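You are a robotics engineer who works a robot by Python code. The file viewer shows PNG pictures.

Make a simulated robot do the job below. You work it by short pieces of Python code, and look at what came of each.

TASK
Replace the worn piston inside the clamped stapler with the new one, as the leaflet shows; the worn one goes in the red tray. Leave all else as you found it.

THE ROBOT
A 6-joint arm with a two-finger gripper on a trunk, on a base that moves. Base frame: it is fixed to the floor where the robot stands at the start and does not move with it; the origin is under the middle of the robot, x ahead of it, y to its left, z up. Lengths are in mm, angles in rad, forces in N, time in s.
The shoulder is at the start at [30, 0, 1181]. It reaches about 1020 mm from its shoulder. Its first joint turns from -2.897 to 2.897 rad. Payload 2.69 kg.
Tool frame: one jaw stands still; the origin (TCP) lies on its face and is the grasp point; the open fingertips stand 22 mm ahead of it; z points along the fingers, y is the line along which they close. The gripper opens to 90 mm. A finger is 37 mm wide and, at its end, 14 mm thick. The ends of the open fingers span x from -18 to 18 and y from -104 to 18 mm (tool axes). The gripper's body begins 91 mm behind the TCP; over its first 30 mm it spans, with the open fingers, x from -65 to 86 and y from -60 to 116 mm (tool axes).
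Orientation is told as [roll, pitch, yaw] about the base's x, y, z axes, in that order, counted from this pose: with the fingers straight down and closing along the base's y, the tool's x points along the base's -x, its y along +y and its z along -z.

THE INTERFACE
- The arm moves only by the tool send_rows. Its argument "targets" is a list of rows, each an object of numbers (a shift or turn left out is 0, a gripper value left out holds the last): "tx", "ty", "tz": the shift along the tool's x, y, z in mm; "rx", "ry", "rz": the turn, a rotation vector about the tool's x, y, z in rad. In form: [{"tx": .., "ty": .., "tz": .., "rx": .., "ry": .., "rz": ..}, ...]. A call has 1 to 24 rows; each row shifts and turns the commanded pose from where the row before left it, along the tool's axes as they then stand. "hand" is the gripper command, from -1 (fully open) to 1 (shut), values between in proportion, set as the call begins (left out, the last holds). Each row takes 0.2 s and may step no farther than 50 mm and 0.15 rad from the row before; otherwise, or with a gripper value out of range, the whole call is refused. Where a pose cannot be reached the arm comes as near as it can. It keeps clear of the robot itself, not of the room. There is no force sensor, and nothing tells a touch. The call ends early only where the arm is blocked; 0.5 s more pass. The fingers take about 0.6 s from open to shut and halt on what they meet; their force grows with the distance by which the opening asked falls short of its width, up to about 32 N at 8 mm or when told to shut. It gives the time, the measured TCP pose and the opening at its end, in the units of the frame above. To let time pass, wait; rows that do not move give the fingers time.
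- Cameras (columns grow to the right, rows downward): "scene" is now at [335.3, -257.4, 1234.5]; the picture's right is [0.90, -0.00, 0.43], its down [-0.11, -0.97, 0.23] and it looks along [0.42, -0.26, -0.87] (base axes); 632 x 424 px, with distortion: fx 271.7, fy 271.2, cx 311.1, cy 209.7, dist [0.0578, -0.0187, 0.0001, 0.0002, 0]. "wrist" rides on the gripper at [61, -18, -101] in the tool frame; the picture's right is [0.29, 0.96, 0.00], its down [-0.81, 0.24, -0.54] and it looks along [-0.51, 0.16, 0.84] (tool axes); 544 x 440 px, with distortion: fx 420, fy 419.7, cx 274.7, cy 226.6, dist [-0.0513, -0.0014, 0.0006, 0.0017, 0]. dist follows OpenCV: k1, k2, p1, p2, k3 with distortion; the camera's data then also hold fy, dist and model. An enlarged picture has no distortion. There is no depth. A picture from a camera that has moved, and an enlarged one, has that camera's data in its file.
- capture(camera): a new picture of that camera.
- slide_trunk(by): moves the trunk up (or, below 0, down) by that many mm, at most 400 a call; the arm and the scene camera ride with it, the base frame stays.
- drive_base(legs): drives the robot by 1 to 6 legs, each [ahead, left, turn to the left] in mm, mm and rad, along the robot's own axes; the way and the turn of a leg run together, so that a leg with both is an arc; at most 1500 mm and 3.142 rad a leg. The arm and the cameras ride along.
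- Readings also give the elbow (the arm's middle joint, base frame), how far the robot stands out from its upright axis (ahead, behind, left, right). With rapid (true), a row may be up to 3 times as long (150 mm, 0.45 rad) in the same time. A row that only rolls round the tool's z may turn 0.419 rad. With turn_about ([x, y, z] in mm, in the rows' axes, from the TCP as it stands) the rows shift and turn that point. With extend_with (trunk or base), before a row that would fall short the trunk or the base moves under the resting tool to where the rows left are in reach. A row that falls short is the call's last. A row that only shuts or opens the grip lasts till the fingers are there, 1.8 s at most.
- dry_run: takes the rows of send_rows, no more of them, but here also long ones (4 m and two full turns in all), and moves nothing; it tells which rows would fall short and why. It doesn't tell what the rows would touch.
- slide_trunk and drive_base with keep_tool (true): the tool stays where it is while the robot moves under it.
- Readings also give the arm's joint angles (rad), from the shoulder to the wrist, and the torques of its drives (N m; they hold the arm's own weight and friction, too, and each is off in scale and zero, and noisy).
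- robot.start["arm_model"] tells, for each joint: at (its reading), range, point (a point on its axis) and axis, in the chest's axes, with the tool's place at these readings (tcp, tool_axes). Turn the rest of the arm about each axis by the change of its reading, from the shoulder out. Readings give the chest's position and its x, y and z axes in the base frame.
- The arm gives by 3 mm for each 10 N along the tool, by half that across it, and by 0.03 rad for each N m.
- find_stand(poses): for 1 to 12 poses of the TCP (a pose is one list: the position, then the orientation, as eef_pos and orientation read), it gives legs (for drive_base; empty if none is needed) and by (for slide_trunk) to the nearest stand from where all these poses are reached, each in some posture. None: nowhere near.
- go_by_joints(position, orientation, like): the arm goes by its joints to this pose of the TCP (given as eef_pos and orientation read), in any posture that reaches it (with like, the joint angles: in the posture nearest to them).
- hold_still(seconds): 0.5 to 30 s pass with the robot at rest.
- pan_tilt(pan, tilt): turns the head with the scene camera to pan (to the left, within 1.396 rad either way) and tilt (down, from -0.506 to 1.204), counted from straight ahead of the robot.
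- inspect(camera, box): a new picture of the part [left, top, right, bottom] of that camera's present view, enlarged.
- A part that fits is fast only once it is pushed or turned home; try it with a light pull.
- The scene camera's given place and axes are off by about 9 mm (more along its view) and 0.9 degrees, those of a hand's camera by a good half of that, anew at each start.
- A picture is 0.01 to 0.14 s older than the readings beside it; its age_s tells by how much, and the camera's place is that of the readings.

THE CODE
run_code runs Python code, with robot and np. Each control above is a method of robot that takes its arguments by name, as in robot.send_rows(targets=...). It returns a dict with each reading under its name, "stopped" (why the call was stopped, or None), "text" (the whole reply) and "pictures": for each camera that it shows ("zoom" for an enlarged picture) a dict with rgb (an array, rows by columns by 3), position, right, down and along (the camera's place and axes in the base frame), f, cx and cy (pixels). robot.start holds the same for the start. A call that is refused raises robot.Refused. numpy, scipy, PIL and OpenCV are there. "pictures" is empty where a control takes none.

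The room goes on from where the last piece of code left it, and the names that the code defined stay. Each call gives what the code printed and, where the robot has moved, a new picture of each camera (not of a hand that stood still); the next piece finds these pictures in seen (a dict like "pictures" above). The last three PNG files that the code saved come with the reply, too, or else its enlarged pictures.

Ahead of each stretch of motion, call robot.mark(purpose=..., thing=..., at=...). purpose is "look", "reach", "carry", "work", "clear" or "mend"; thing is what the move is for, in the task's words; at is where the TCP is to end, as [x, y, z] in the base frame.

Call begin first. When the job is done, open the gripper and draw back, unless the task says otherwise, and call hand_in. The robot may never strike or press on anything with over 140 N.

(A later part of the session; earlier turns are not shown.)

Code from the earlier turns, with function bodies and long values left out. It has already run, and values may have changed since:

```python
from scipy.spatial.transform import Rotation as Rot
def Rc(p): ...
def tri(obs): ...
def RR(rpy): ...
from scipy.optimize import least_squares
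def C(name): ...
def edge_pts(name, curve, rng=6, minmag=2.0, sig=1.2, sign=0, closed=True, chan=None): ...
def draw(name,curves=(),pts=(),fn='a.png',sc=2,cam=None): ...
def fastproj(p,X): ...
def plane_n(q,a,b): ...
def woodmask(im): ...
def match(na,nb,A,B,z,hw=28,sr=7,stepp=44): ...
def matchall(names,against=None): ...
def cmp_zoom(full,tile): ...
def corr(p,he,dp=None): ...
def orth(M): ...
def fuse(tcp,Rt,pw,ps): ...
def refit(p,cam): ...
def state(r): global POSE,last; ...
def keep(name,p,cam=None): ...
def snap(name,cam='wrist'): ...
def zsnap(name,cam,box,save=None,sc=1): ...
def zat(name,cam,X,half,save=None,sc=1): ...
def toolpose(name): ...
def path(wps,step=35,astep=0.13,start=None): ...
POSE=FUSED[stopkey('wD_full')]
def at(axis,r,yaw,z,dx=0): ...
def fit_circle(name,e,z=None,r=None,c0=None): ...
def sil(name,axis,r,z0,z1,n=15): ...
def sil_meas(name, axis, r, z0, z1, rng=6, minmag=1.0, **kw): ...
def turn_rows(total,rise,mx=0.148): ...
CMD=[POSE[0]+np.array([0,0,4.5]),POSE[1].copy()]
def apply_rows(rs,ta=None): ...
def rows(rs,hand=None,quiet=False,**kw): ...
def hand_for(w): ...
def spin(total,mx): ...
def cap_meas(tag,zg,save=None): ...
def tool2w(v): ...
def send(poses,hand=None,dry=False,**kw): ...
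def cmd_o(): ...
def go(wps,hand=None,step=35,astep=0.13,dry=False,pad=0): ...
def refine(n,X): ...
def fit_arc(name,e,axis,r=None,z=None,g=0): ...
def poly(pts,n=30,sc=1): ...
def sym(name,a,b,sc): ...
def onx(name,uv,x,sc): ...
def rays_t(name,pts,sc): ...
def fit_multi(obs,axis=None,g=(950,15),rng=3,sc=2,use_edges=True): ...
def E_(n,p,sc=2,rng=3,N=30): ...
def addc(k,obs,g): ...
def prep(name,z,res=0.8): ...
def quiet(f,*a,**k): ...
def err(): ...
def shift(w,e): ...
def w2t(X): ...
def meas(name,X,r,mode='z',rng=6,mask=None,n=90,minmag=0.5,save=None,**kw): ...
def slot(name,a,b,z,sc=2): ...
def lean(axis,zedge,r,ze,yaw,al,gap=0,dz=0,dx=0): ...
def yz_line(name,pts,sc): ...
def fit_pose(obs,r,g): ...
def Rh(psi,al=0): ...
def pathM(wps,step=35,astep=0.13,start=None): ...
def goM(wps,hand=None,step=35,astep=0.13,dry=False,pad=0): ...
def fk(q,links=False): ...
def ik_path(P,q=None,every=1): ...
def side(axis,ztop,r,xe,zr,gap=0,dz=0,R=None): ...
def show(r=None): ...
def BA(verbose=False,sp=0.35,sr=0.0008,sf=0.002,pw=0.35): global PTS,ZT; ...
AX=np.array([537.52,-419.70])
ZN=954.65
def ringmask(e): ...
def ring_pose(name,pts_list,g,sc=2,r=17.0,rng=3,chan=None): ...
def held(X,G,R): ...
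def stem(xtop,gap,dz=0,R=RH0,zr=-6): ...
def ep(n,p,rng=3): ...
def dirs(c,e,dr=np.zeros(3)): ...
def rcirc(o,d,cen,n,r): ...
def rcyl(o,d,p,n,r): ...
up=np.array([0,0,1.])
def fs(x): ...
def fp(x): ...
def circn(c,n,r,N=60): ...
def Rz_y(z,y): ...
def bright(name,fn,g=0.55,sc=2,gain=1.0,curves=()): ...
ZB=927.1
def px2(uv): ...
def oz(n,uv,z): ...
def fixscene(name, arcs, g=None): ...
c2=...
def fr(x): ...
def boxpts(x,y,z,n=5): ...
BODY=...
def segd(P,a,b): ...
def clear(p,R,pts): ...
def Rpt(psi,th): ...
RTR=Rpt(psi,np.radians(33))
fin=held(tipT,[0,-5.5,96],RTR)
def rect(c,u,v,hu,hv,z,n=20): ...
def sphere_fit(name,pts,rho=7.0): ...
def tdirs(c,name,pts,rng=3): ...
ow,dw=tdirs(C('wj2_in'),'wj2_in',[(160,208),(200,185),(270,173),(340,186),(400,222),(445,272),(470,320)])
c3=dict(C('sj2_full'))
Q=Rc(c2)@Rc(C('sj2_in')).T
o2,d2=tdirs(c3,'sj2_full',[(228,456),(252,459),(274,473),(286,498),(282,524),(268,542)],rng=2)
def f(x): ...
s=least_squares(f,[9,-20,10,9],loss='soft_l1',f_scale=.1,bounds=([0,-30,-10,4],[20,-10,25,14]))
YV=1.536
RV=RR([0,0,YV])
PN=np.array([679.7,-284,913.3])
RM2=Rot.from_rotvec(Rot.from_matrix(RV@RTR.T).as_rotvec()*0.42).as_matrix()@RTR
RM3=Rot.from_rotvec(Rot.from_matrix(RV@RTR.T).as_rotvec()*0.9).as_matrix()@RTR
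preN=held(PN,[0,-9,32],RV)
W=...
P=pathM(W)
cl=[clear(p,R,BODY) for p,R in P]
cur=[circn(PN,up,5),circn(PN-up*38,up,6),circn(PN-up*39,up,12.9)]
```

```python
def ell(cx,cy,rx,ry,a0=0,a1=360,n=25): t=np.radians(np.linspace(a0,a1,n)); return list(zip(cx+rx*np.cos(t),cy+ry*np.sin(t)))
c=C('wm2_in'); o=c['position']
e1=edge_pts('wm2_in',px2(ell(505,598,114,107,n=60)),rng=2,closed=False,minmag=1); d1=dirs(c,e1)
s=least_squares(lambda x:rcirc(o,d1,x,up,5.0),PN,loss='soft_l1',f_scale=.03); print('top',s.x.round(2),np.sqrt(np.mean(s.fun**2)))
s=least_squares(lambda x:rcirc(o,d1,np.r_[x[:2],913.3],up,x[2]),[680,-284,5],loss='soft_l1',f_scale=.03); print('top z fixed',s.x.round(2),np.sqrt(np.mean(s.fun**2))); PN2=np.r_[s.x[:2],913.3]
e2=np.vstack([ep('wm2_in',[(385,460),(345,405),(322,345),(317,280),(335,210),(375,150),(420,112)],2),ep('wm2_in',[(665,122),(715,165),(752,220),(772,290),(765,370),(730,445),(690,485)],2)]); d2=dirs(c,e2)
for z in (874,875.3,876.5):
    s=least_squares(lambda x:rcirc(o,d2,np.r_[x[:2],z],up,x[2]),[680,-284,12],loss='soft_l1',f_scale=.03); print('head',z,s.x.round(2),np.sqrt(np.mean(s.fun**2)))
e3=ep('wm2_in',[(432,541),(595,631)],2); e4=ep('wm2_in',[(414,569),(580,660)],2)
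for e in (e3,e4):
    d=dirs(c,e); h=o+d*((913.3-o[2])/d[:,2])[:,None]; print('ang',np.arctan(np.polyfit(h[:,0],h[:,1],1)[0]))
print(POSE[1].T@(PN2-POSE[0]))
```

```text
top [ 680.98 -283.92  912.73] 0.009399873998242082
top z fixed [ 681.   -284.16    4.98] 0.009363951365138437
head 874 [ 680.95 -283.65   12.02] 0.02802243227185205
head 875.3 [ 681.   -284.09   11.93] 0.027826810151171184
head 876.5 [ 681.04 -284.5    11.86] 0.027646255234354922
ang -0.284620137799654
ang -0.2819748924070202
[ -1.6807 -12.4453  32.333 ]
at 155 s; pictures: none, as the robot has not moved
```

```python
g1=held(PN2,[0,-8.3,14],RV); g2=held(PN2,[0,-7.6,-4],RV); e=err()*[.7,.7,0]
r=goM([(g1[0]-e,RV),(g2[0]-e,RV)])
def topfit(name,X,half=50,save='a.png',n=up,r=4.98):
    zat(name,'wrist',X,half); c=C(name)
    e=edge_pts(name,fastproj(c,circn(X,n,r,80)),rng=12,closed=True,minmag=3); d=dirs(c,e); o=c['position']
    s=least_squares(lambda x:rcirc(o,d,np.r_[x[:2],X[2]],n,r),X[:2],loss='cauchy',f_scale=.05); X1=np.r_[s.x,X[2]]
    e=edge_pts(name,fastproj(c,circn(X1,n,r,80)),rng=3,closed=True,minmag=2); d=dirs(c,e)
    s=least_squares(lambda x:rcirc(o,d,np.r_[x[:2],X[2]],n,x[2]),np.r_[X1[:2],r],loss='cauchy',f_scale=.03); X2=np.r_[s.x[:2],X[2]]
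    s3=least_squares(lambda x:rcirc(o,d,x,n,r),X2,loss='cauchy',f_scale=.03)
    t,R=toolpose(name); print(name,'top',X2.round(2),'r',s.x[2].round(3),'tool',(R.T@(X2-t)).round(2),'| free',s3.x.round(2),(R.T@(s3.x-t)).round(2),np.median(np.abs(s3.fun)).round(3),len(e))
    if save: draw(name,[fastproj(c,circn(X2,n,s.x[2])),fastproj(c,circn(X2-38*n,n,11.93))],fn=save)
    return X2
X=topfit('wn2_in',PN2,70)
```

```text
t 156.3 pos [ 674.46 -284.41  908.29] z [ 0.0019  0.0013 -1.    ] y [-0.9994  0.0344 -0.0019] w 36.5 stopped None
  q [0.417, 1.07, 0.0, 1.141, 0.003, 0.927, -1.955] tau [-0.19, -31.97, 0.55, -9.63, 0.06, -0.03, -0.12]
  actual-cmd [-0.47 -1.76 -1.01] [ 0.0013 -0.0019  0.0004]
wn2_in top [ 681.02 -284.35  913.3 ] r 4.958 tool [-0.3  -6.56 -5.  ] | free [ 680.97 -284.07  912.8 ] [-0.57 -6.5  -4.49] 0.007 80
at 156 s; pictures: scene, wrist, a.png
```

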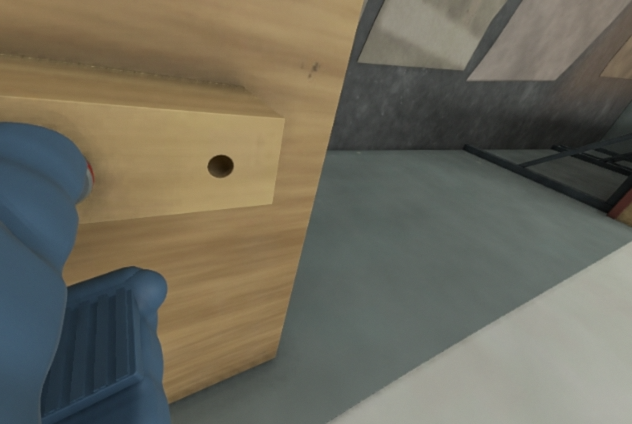

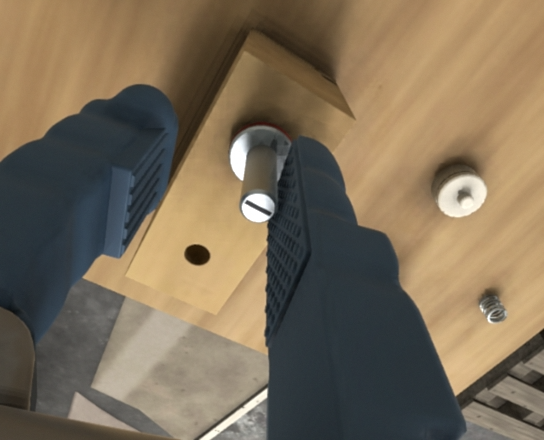

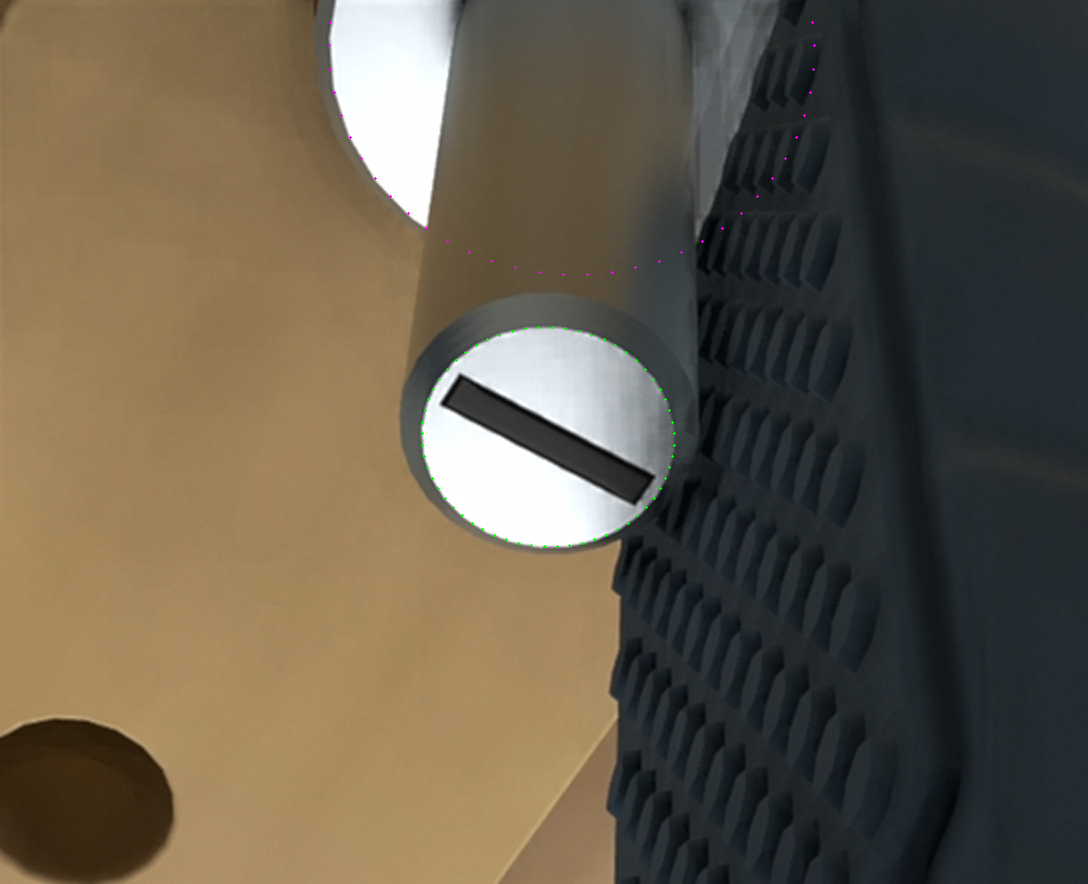

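```python
r=rows([{}],hand=hand_for(4))
X=topfit('wo2_in',np.r_[PN2[:2]+[-.5,0],912.9],70)
```

```text
t 157.4 pos [ 674.56 -284.07  909.55] z [-0.0003  0.0032 -1.    ] y [-0.9994  0.0347  0.0004] w 10.5 stopped None
  q [0.417, 1.07, 0.0, 1.136, 0.005, 0.932, -1.957] tau [0.2, -32.02, 0.7, -9.66, 0.03, 0.03, -0.17]
  actual-cmd [-0.37 -1.41  0.25] [0.0032 0.0003 0.0001]
wo2_in top [ 679.84 -283.43  912.9 ] r 5.005 tool [-0.83 -5.25 -3.35] | free [ 679.91 -283.75  913.47] [-0.51 -5.32 -3.93] 0.013 80
at 157 s; pictures: scene, wrist, a.png
```

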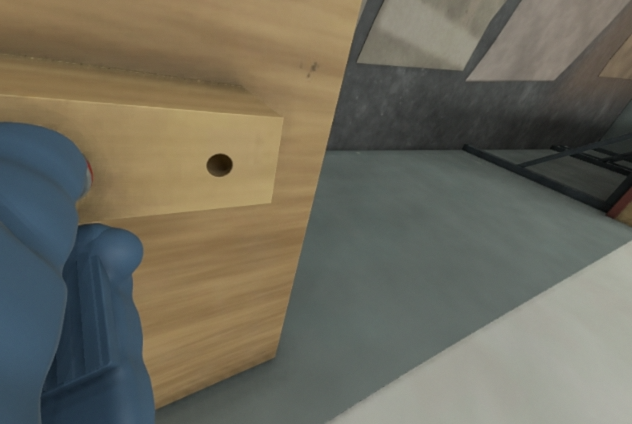

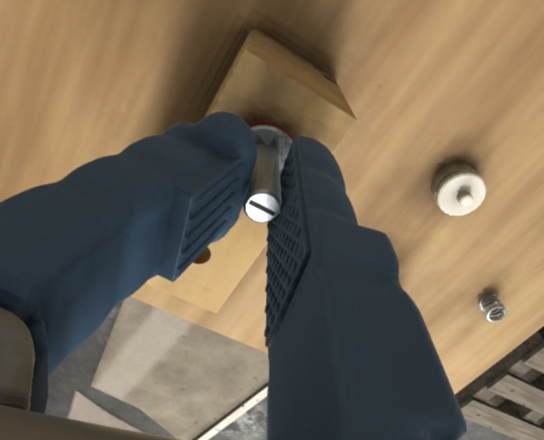

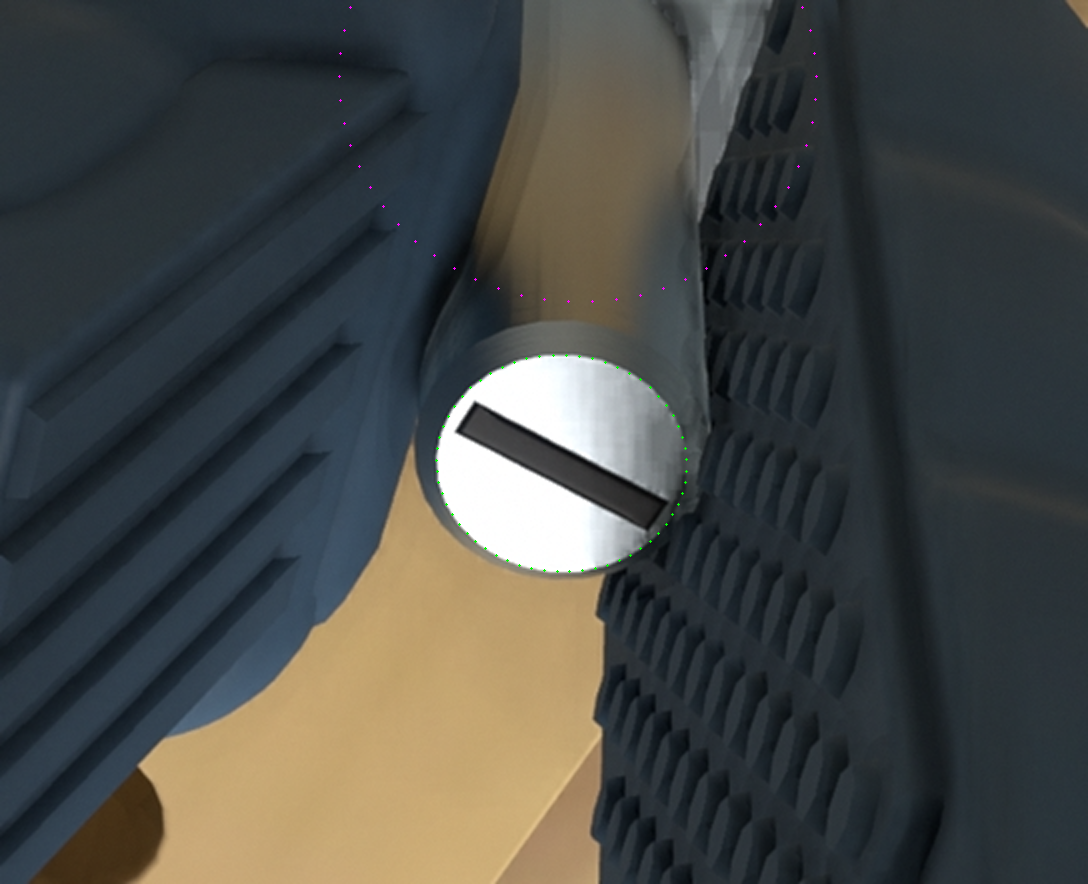

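```python
p0=CMD[0].copy(); GP=np.array([-0.6,-5.4,-3.8])
abv=held(np.r_[AX,ZN+25+104],GP,RV)
robot.mark(purpose='carry',thing='new piston',at=list(map(float,held(np.r_[AX,982],GP,RV)[0])))
W=[(p0+[0.7,0,8],RV),(p0+[1,0,76],RV,25),((655,-303,1045),RV,35),((590,-364,1090),RV,35),(abv[0]+[8,8,8],RV,35),(abv[0],RV)]
r=goM(W)
snap('wp2_full','wrist'); snap('sp2_full','scene')
zat('wp2_tip','wrist',np.r_[AX,ZN+12],46); bright('wp2_tip','a.png',g=.8)
zat('sp2_in','scene',POSE[0]+POSE[1]@[0,-6,100],53,'b.png',2)
X=topfit('wp2_top',POSE[0]+POSE[1]@GP,50,save=None)
```

```text
t 160.3 pos [ 533.04 -421.02 1079.52] z [-0.0002  0.0033 -1.    ] y [-0.9994  0.0339  0.0003] w 10.5 stopped None
  q [0.698, 0.73, 0.0, 1.316, 0.003, 1.094, -2.238] tau [-0.65, -28.53, 0.8, -10.52, -0.05, -0.03, -0.09]
  actual-cmd [ 0.93 -0.91 -0.33] [0.0033 0.0002 0.0009]
wp2_top top [ 538.35 -420.64 1083.32] r 4.986 tool [-0.57 -5.3  -3.8 ] | free [ 538.37 -420.72 1083.45] [-0.49 -5.32 -3.93] 0.011 80
at 160 s; pictures: scene, wrist, a.png, b.png
```

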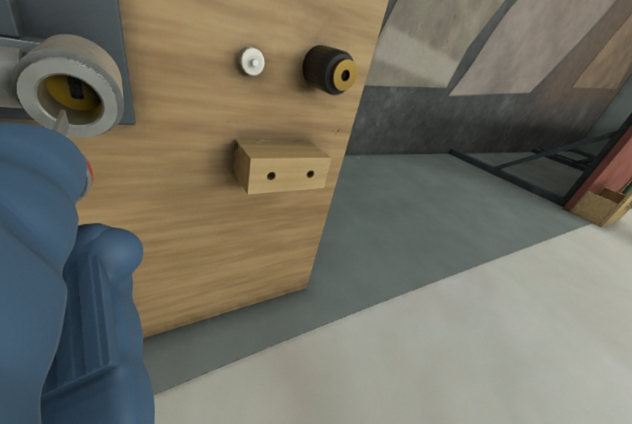

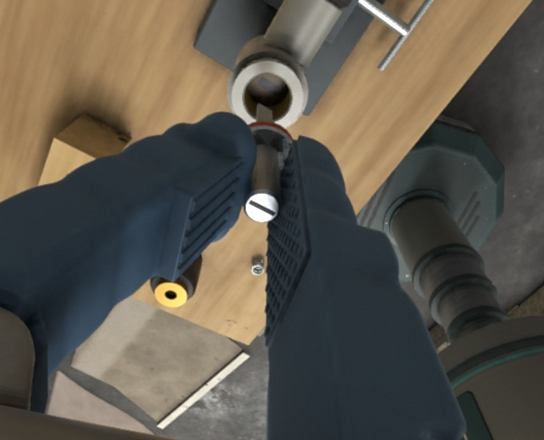

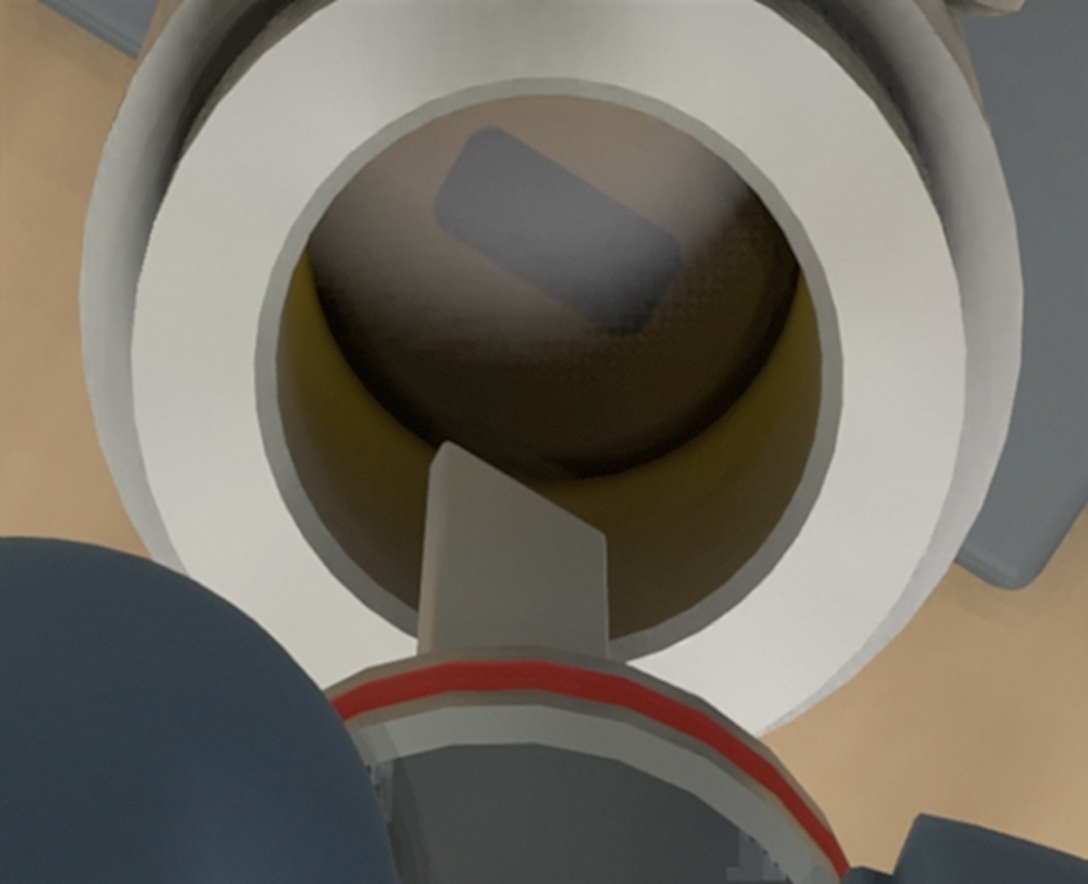

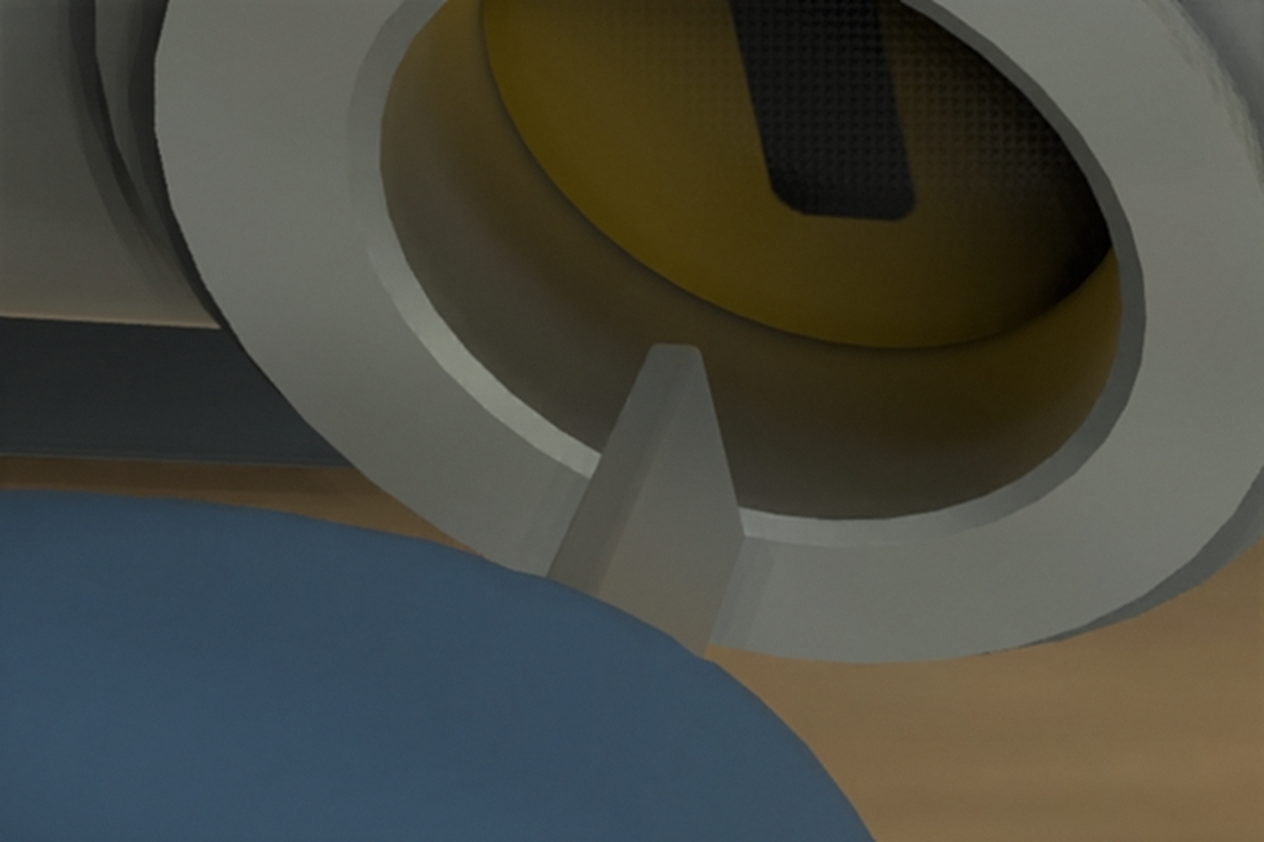

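```python
c2=fixscene('sp2_in',[([(160,30),(155,120),(175,220),(225,330),(300,420),(400,505),(470,550)],np.r_[AX,ZN],20.5),([(730,648),(850,662),(970,654)],np.r_[AX,ZN],20.5),
  ([(420,30),(388,90),(380,170),(400,250),(450,335),(520,405),(590,450)],np.r_[AX,953.6],13.3),([(760,512),(860,519),(960,503),(1050,455),(1105,385),(1122,300),(1100,205),(1040,105),(950,25)],np.r_[AX,953.6],13.3)])
cb=C('wp2_tip'); t,R=toolpose('wp2_tip')
e=ep('wp2_tip',[(215,100),(165,190),(135,310),(140,440),(180,560)]); e=np.vstack([e,ep('wp2_tip',[(885,100),(935,200),(965,340),(955,460),(915,570),(850,660)])])
d=dirs(cb,e); s=least_squares(lambda x:rcirc(cb['position'],d,np.r_[x[:2],ZN],up,x[2]),np.r_[AX,20.5],loss='soft_l1',f_scale=.1); print('neck',s.x.round(2),np.sqrt(np.mean(s.fun**2))); AXn=s.x[:2]
A1=tri([(cb,px2((606,533))),(c2,px2((652,345)))]); A2=tri([(cb,px2((431,462))),(c2,px2((746,536)))])
print(A1,A2); TIP=(A1[0]+A2[0])/2; print('tip',TIP,R.T@(TIP-t),'off',TIP[:2]-AXn)
# wrist only, for an assumed length
for zt in (99,100.2,101.5):
    pts=[]
    for uv in [(606,533),(446,440),(431,462)]:
        dd=dirs(cb,px2([uv]))[0]@R; o=R.T@(cb['position']-t); pts.append(o+dd*(zt-o[2])/dd[2])
    print(zt,np.round(pts,2).tolist(),((pts[0]+pts[2])/2).round(2))
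```

```text
sp2_in [-0.0053  0.0024 -0.0031 -0.1652 -0.73   -1.6173] 0.123
neck [ 537.93 -419.49   20.52] 0.12526278573078367
(array([ 535. , -420.1,  978.8]), [0.1, 0.1]) (array([ 543.4, -421. ,  978.2]), [0.1, 0.1])
tip [ 539.2  -420.55  978.5 ] [ -0.3427  -6.1766 101.0149] off [ 1.2723 -1.0636]
99 [[-0.18, -2.25, 99.0], [1.71, -10.21, 99.0], [0.58, -10.58, 99.0]] [ 0.2  -6.41 99.  ]
100.2 [[-0.53, -2.14, 100.2], [1.38, -10.15, 100.2], [0.24, -10.52, 100.2]] [ -0.14  -6.33 100.2 ]
101.5 [[-0.9, -2.03, 101.5], [1.02, -10.09, 101.5], [-0.12, -10.46, 101.5]] [ -0.51  -6.25 101.5 ]
at 160 s; pictures: none, as the robot has not moved
```

```python
GT=np.array([-0.3,-6.25,100.8]); GP=np.array([-0.55,-5.3,-3.85]); ad=(GT-GP)/np.linalg.norm(GT-GP)
dw_=POSE[1]@ad; cr=np.cross(dw_,[0,0,-1.]); RI=Rot.from_rotvec(cr).as_matrix()@CMD[1]; print(cr)
SL=np.array([537.55,-419.7])
e=POSE[0]+POSE[1]@GT-(CMD[0]+CMD[1]@GT); print('tip err',e)
ew=np.array([0.2,e[1]*0.9,-0.6])
robot.mark(purpose='work',thing='new piston',at=list(map(float,held(np.r_[SL,982],GP,RI)[0])))
r=goM([held(np.r_[SL,955]-ew,GT,RI),held(np.r_[SL,932]-ew,GT,RI)],step=25)
print('tip',POSE[0]+POSE[1]@GT,'axis',POSE[1]@ad)
zat('wq2_tip','wrist',np.r_[AX,940],50)
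a=np.array([np.cos(-.283),np.sin(-.283)]); b=np.array([-a[1],a[0]]); tp=POSE[0]+POSE[1]@GT
c=C('wq2_tip'); bright('wq2_tip','a.png',g=.6,curves=[fastproj(c,rect(AX+[-.15,-.1],a,b,6.6,3.1,ZB,8)),fastproj(c,rect(tp[:2],a,b,4.5,1,ZB,6)),fastproj(c,rect(tp[:2],a,b,4.5,1,tp[2],6))])
```

```text
[-0.0006  0.0088  0.    ]
tip err [ 0.9129 -0.5664 -0.3353]
t 161.1 pos [ 530.83 -419.47 1034.56] z [-0.0032 -0.0033 -1.    ] y [-0.9994  0.0356  0.0031] w 10.5 stopped None
  q [0.696, 0.773, 0.0, 1.365, -0.005, 1.0, -2.229] tau [-0.26, -28.03, 0.69, -10.47, 0.04, 0.03, -0.09]
  actual-cmd [-1.15 -0.26  1.11] [-0.0027 -0.0056 -0.0008]
tip [ 536.7634 -419.7276  933.7379] axis [ 0.0058 -0.0061 -1.    ]
at 161 s; pictures: scene, wrist, a.png
```

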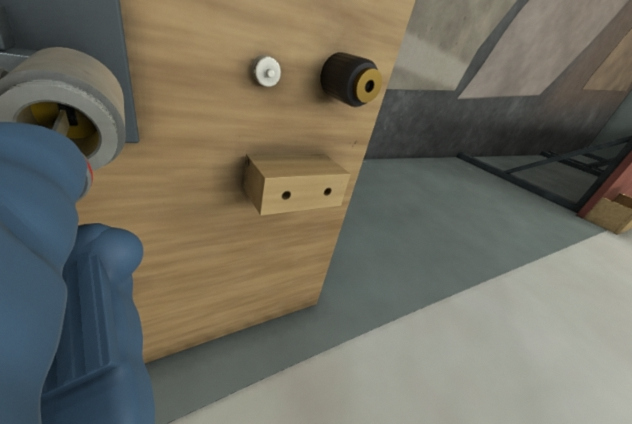

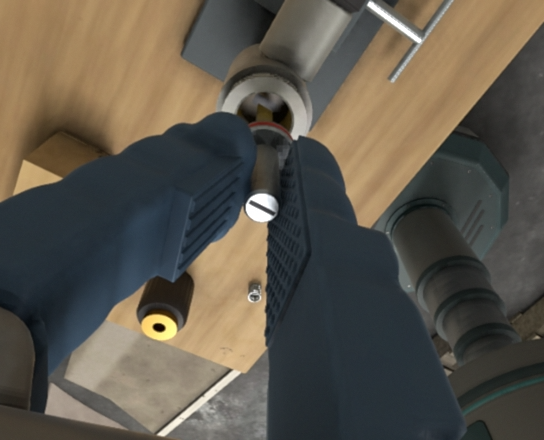

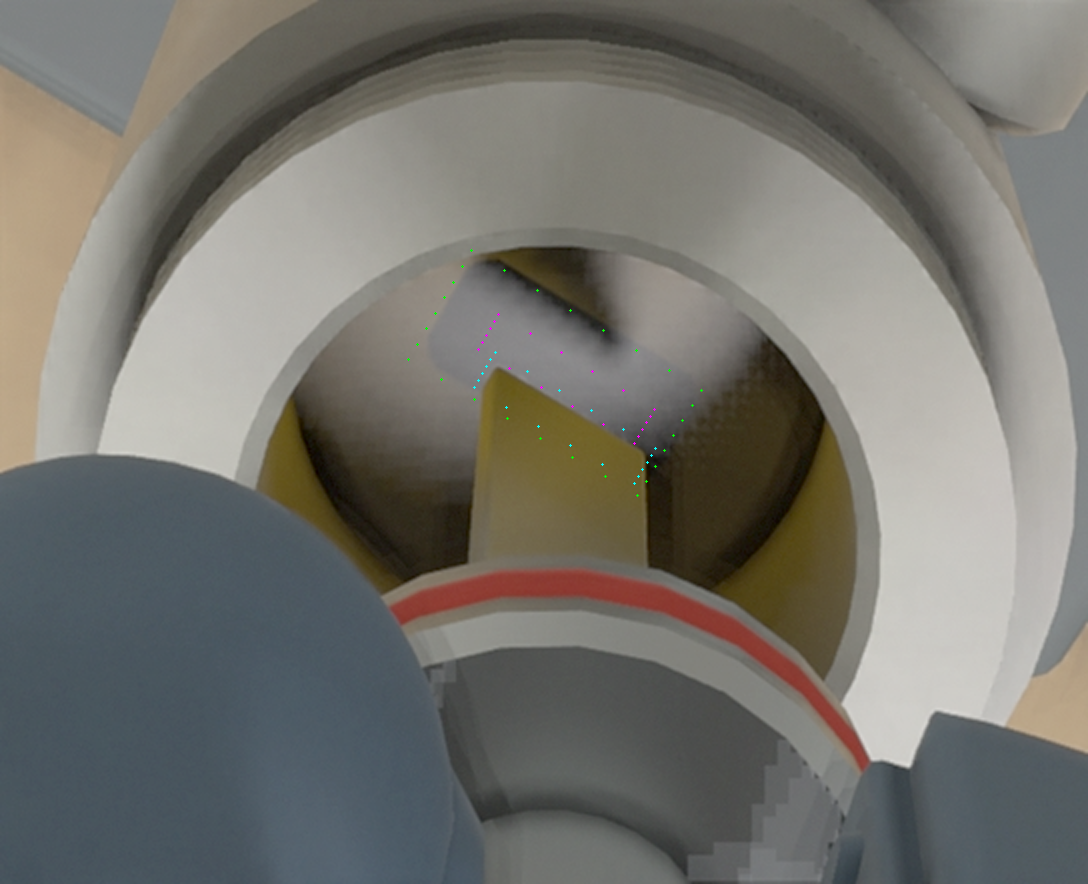

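```python
p0=CMD[0].copy()
r=goM([(p0+[0.9,-0.3,-4],RI),(p0+[0.9,-0.3,-16],RI,12),(p0+[1.0,-0.3,-36],RI,20)])
def pstate():
    for nm,L in (('top',0),('head',44),('tip',104.6)): X=POSE[0]+POSE[1]@(GP+ad*L); print(nm,(X-np.r_[AX,0]).round(2),end=' ')
    print()
pstate()
X=topfit('wr2_top',POSE[0]+POSE[1]@GP,50,save=None)
zat('wr2_in','wrist',np.r_[AX,958],70,'a.png',2)
```

```text
t 162.2 pos [ 531.97 -419.89  998.6 ] z [-0.0037 -0.0015 -1.    ] y [-0.9994  0.0358  0.0036] w 10.5 stopped None
  q [0.696, 0.824, 0.0, 1.377, -0.003, 0.939, -2.229] tau [0.33, -29.52, 0.83, -10.01, 0.06, 0.01, -0.17]
  actual-cmd [-1.01 -0.38  1.14] [-0.0008 -0.0051 -0.001 ]
top [  -0.22    0.17 1002.43] head [  0.02  -0.01 958.43] tip [  0.34  -0.26 897.83] 
wr2_top top [ 537.31 -419.55 1002.43] r 4.976 tool [-0.53 -5.31 -3.85] | free [ 537.3  -419.5  1002.34] [-0.57 -5.3  -3.76] 0.007 80
at 162 s; pictures: scene, wrist, a.png
```

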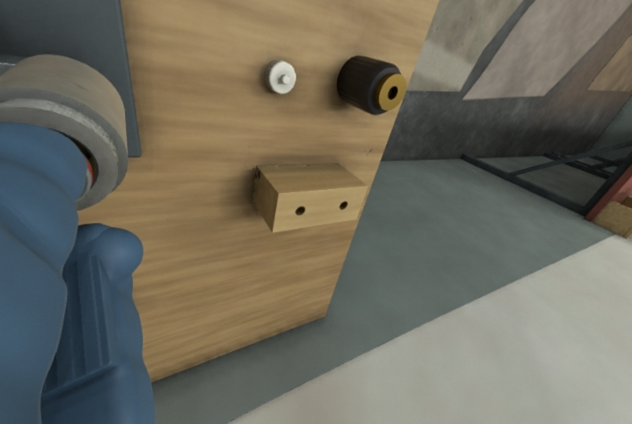

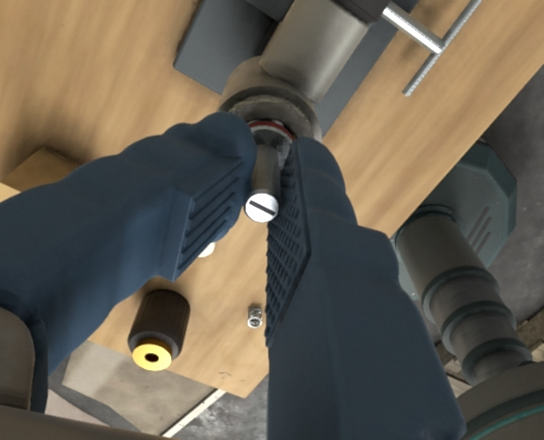

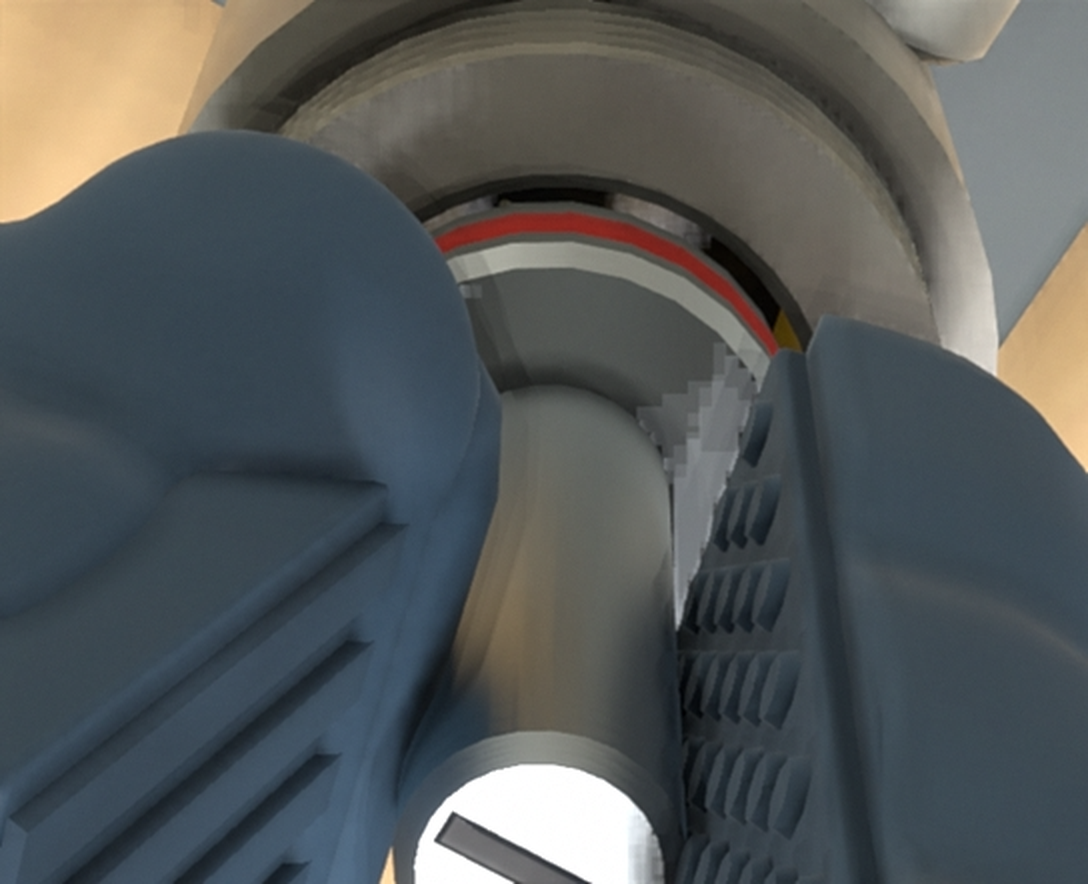

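```python
p0=CMD[0].copy()
r=goM([(p0+[0,0,-8],RI,8),(p0+[0,0,-20.8],RI,7)])
pstate()
X=topfit('ws2_top',POSE[0]+POSE[1]@GP,50,save=None)
zat('ws2_in','wrist',np.r_[AX,962],70,'a.png',2)
```

```text
t 163.1 pos [ 532.09 -419.98  977.29] z [-0.0045 -0.0008 -1.    ] y [-0.9994  0.0353  0.0044] w 10.5 stopped None
  q [0.695, 0.855, 0.0, 1.381, -0.003, 0.906, -2.229] tau [0.15, -29.24, 0.67, -10.2, 0.09, -0.41, -0.15]
  actual-cmd [-0.89 -0.47  0.64] [-0.0002 -0.0043 -0.0005]
top [ -0.1    0.09 981.12] head [  0.1   -0.07 937.12] tip [  0.37  -0.28 876.52] 
ws2_top top [ 537.44 -419.64  981.12] r 4.98 tool [-0.52 -5.33 -3.85] | free [ 537.44 -419.64  981.11] [-0.52 -5.33 -3.84] 0.007 80
at 163 s; pictures: scene, wrist, a.png
```

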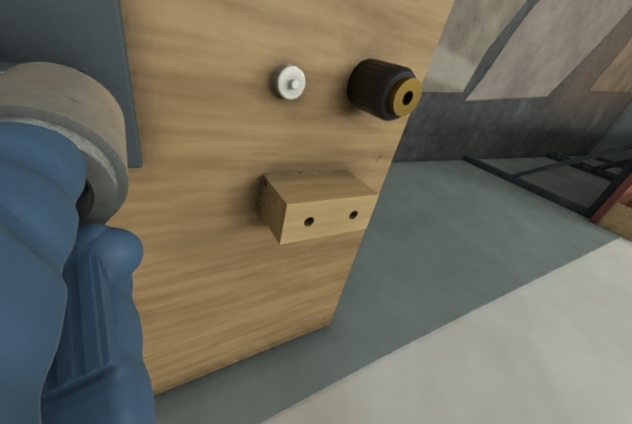

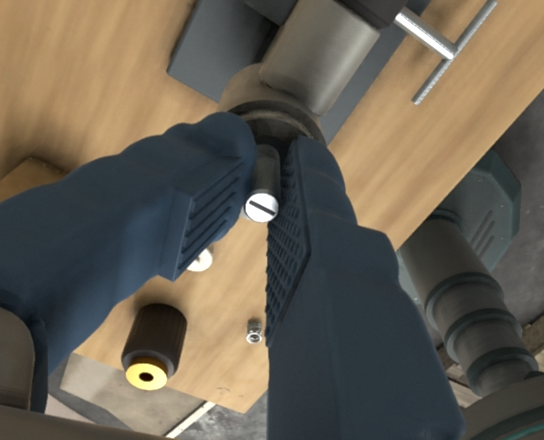

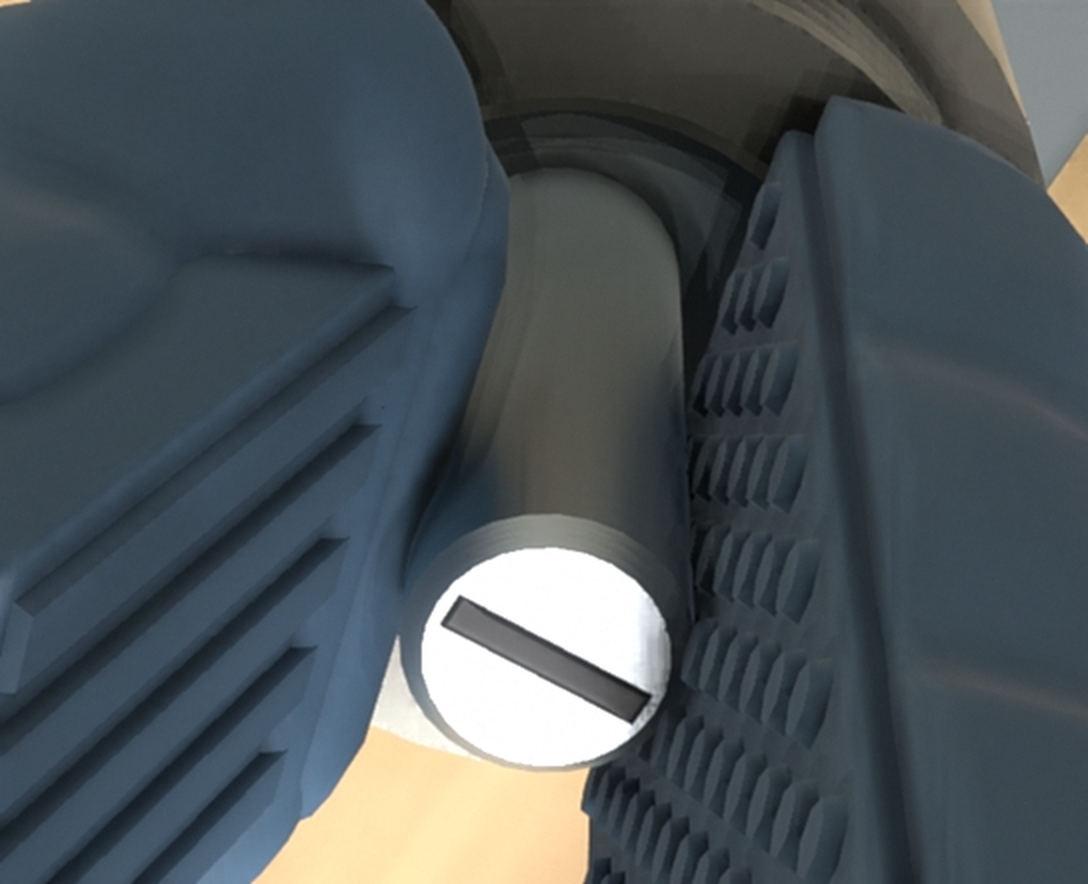

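```python
r=rows([dict(ty=1.3),{}],hand=hand_for(19))
snap('wt2_full','wrist')
zat('wt2_in','wrist',np.r_[AX,968],60)
c=C('wt2_in'); draw('wt2_in',[fastproj(c,circn(np.r_[AX,971.0],up,4.98))],fn='a.png')
X=topfit('wt2_top',np.r_[AX,971.0],46,save=None)
```

```text
t 163.7 pos [ 531.58 -420.08  977.33] z [-0.0046 -0.0003 -1.    ] y [-0.9994  0.0352  0.0046] w 19.3 stopped None
  q [0.696, 0.855, 0.0, 1.381, -0.003, 0.906, -2.229] tau [0.24, -27.92, 0.52, -9.06, -0.1, 0.2, -0.12]
  actual-cmd [-0.1  -0.62  0.66] [ 0.0003 -0.0042 -0.0004]
wt2_top top [ 537.32 -419.42  971.  ] r 5.019 tool [-0.87 -5.74  6.3 ] | free [ 537.42 -419.91  971.95] [-0.38 -5.86  5.35] 0.006 80
at 164 s; pictures: scene, wrist, a.png
```

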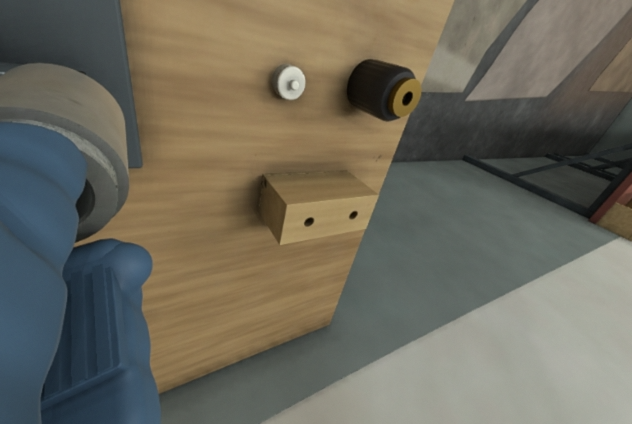

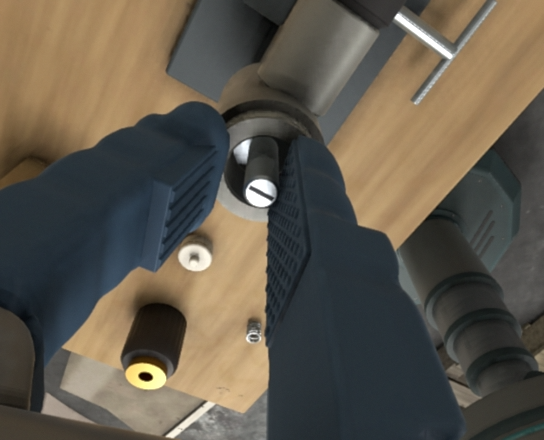

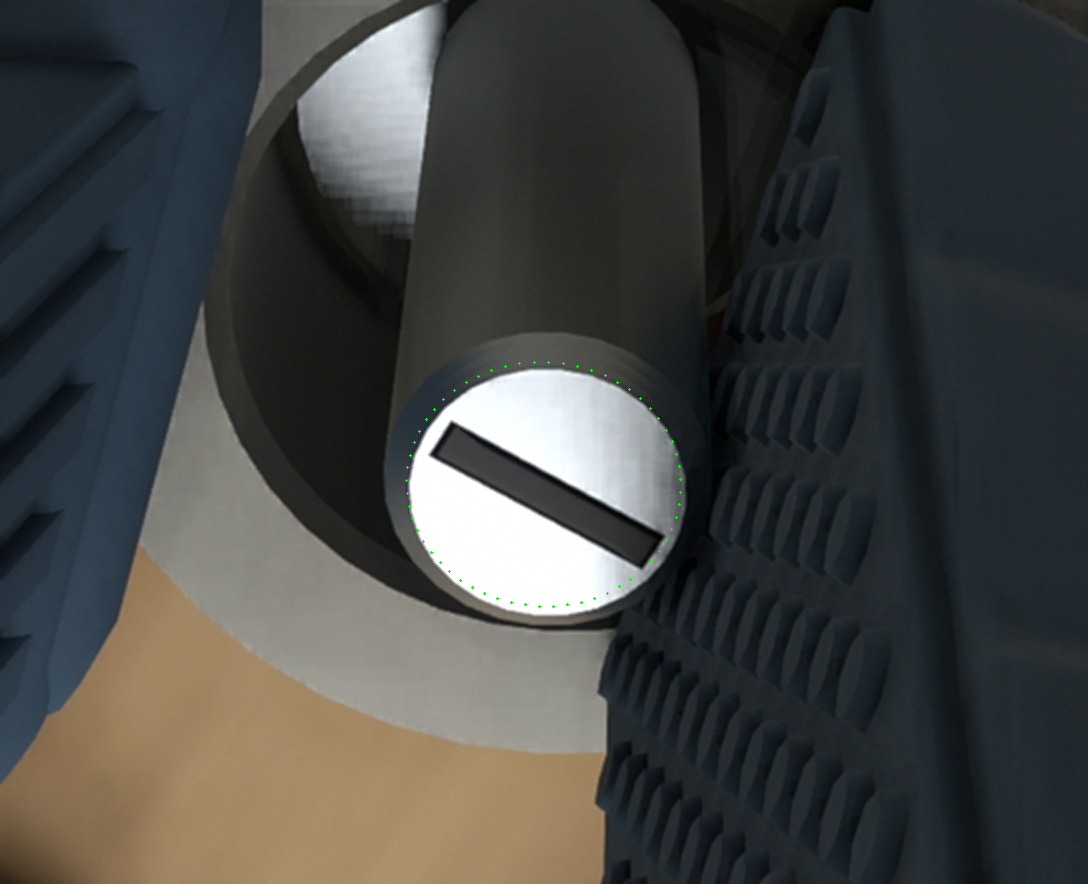

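```python
p0=CMD[0].copy(); yv=CMD[1][:,1]*[1,1,0]
robot.mark(purpose='work',thing='new piston',at=[541.,-420.,993.])
r=goM([(p0+yv*1.2+[0,0,10],RI),(p0+yv*1.0+[0,0,22],RI),(p0-yv*9.2+[0,0,22],RI),(p0-yv*9.2+[0,0,17.5],RI)])
zat('wu2_in','wrist',np.r_[AX,968],60,'a.png',2)
r=goM([(p0-yv*9.2+[0,0,15],RI),(p0-yv*9.2+[0,0,12],RI)])
zat('wv2_in','wrist',np.r_[AX,968],60,'b.png',2)
```

```text
t 165.0 pos [ 540.81 -419.83  993.88] z [-0.0064 -0.0004 -1.    ] y [-0.9993  0.0358  0.0064] w 19.3 stopped None
  q [0.688, 0.845, 0.0, 1.347, -0.003, 0.951, -2.222] tau [0.0, -29.31, 0.77, -9.8, 0.08, -0.05, -0.15]
  actual-cmd [-0.07 -0.04 -0.29] [ 0.0002 -0.0024 -0.0011]
t 165.5 pos [ 540.79 -420.2   993.53] z [-0.0032 -0.0012 -1.    ] y [-0.9994  0.0353  0.0032] w 19.3 stopped None
  q [0.688, 0.85, 0.0, 1.344, -0.003, 0.948, -2.22] tau [-0.42, -22.88, 0.72, -7.7, -0.02, -0.39, -0.1]
  actual-cmd [-0.08 -0.42  4.87] [-0.0006 -0.0056 -0.0005]
at 166 s; pictures: scene, wrist, a.png, b.png
```

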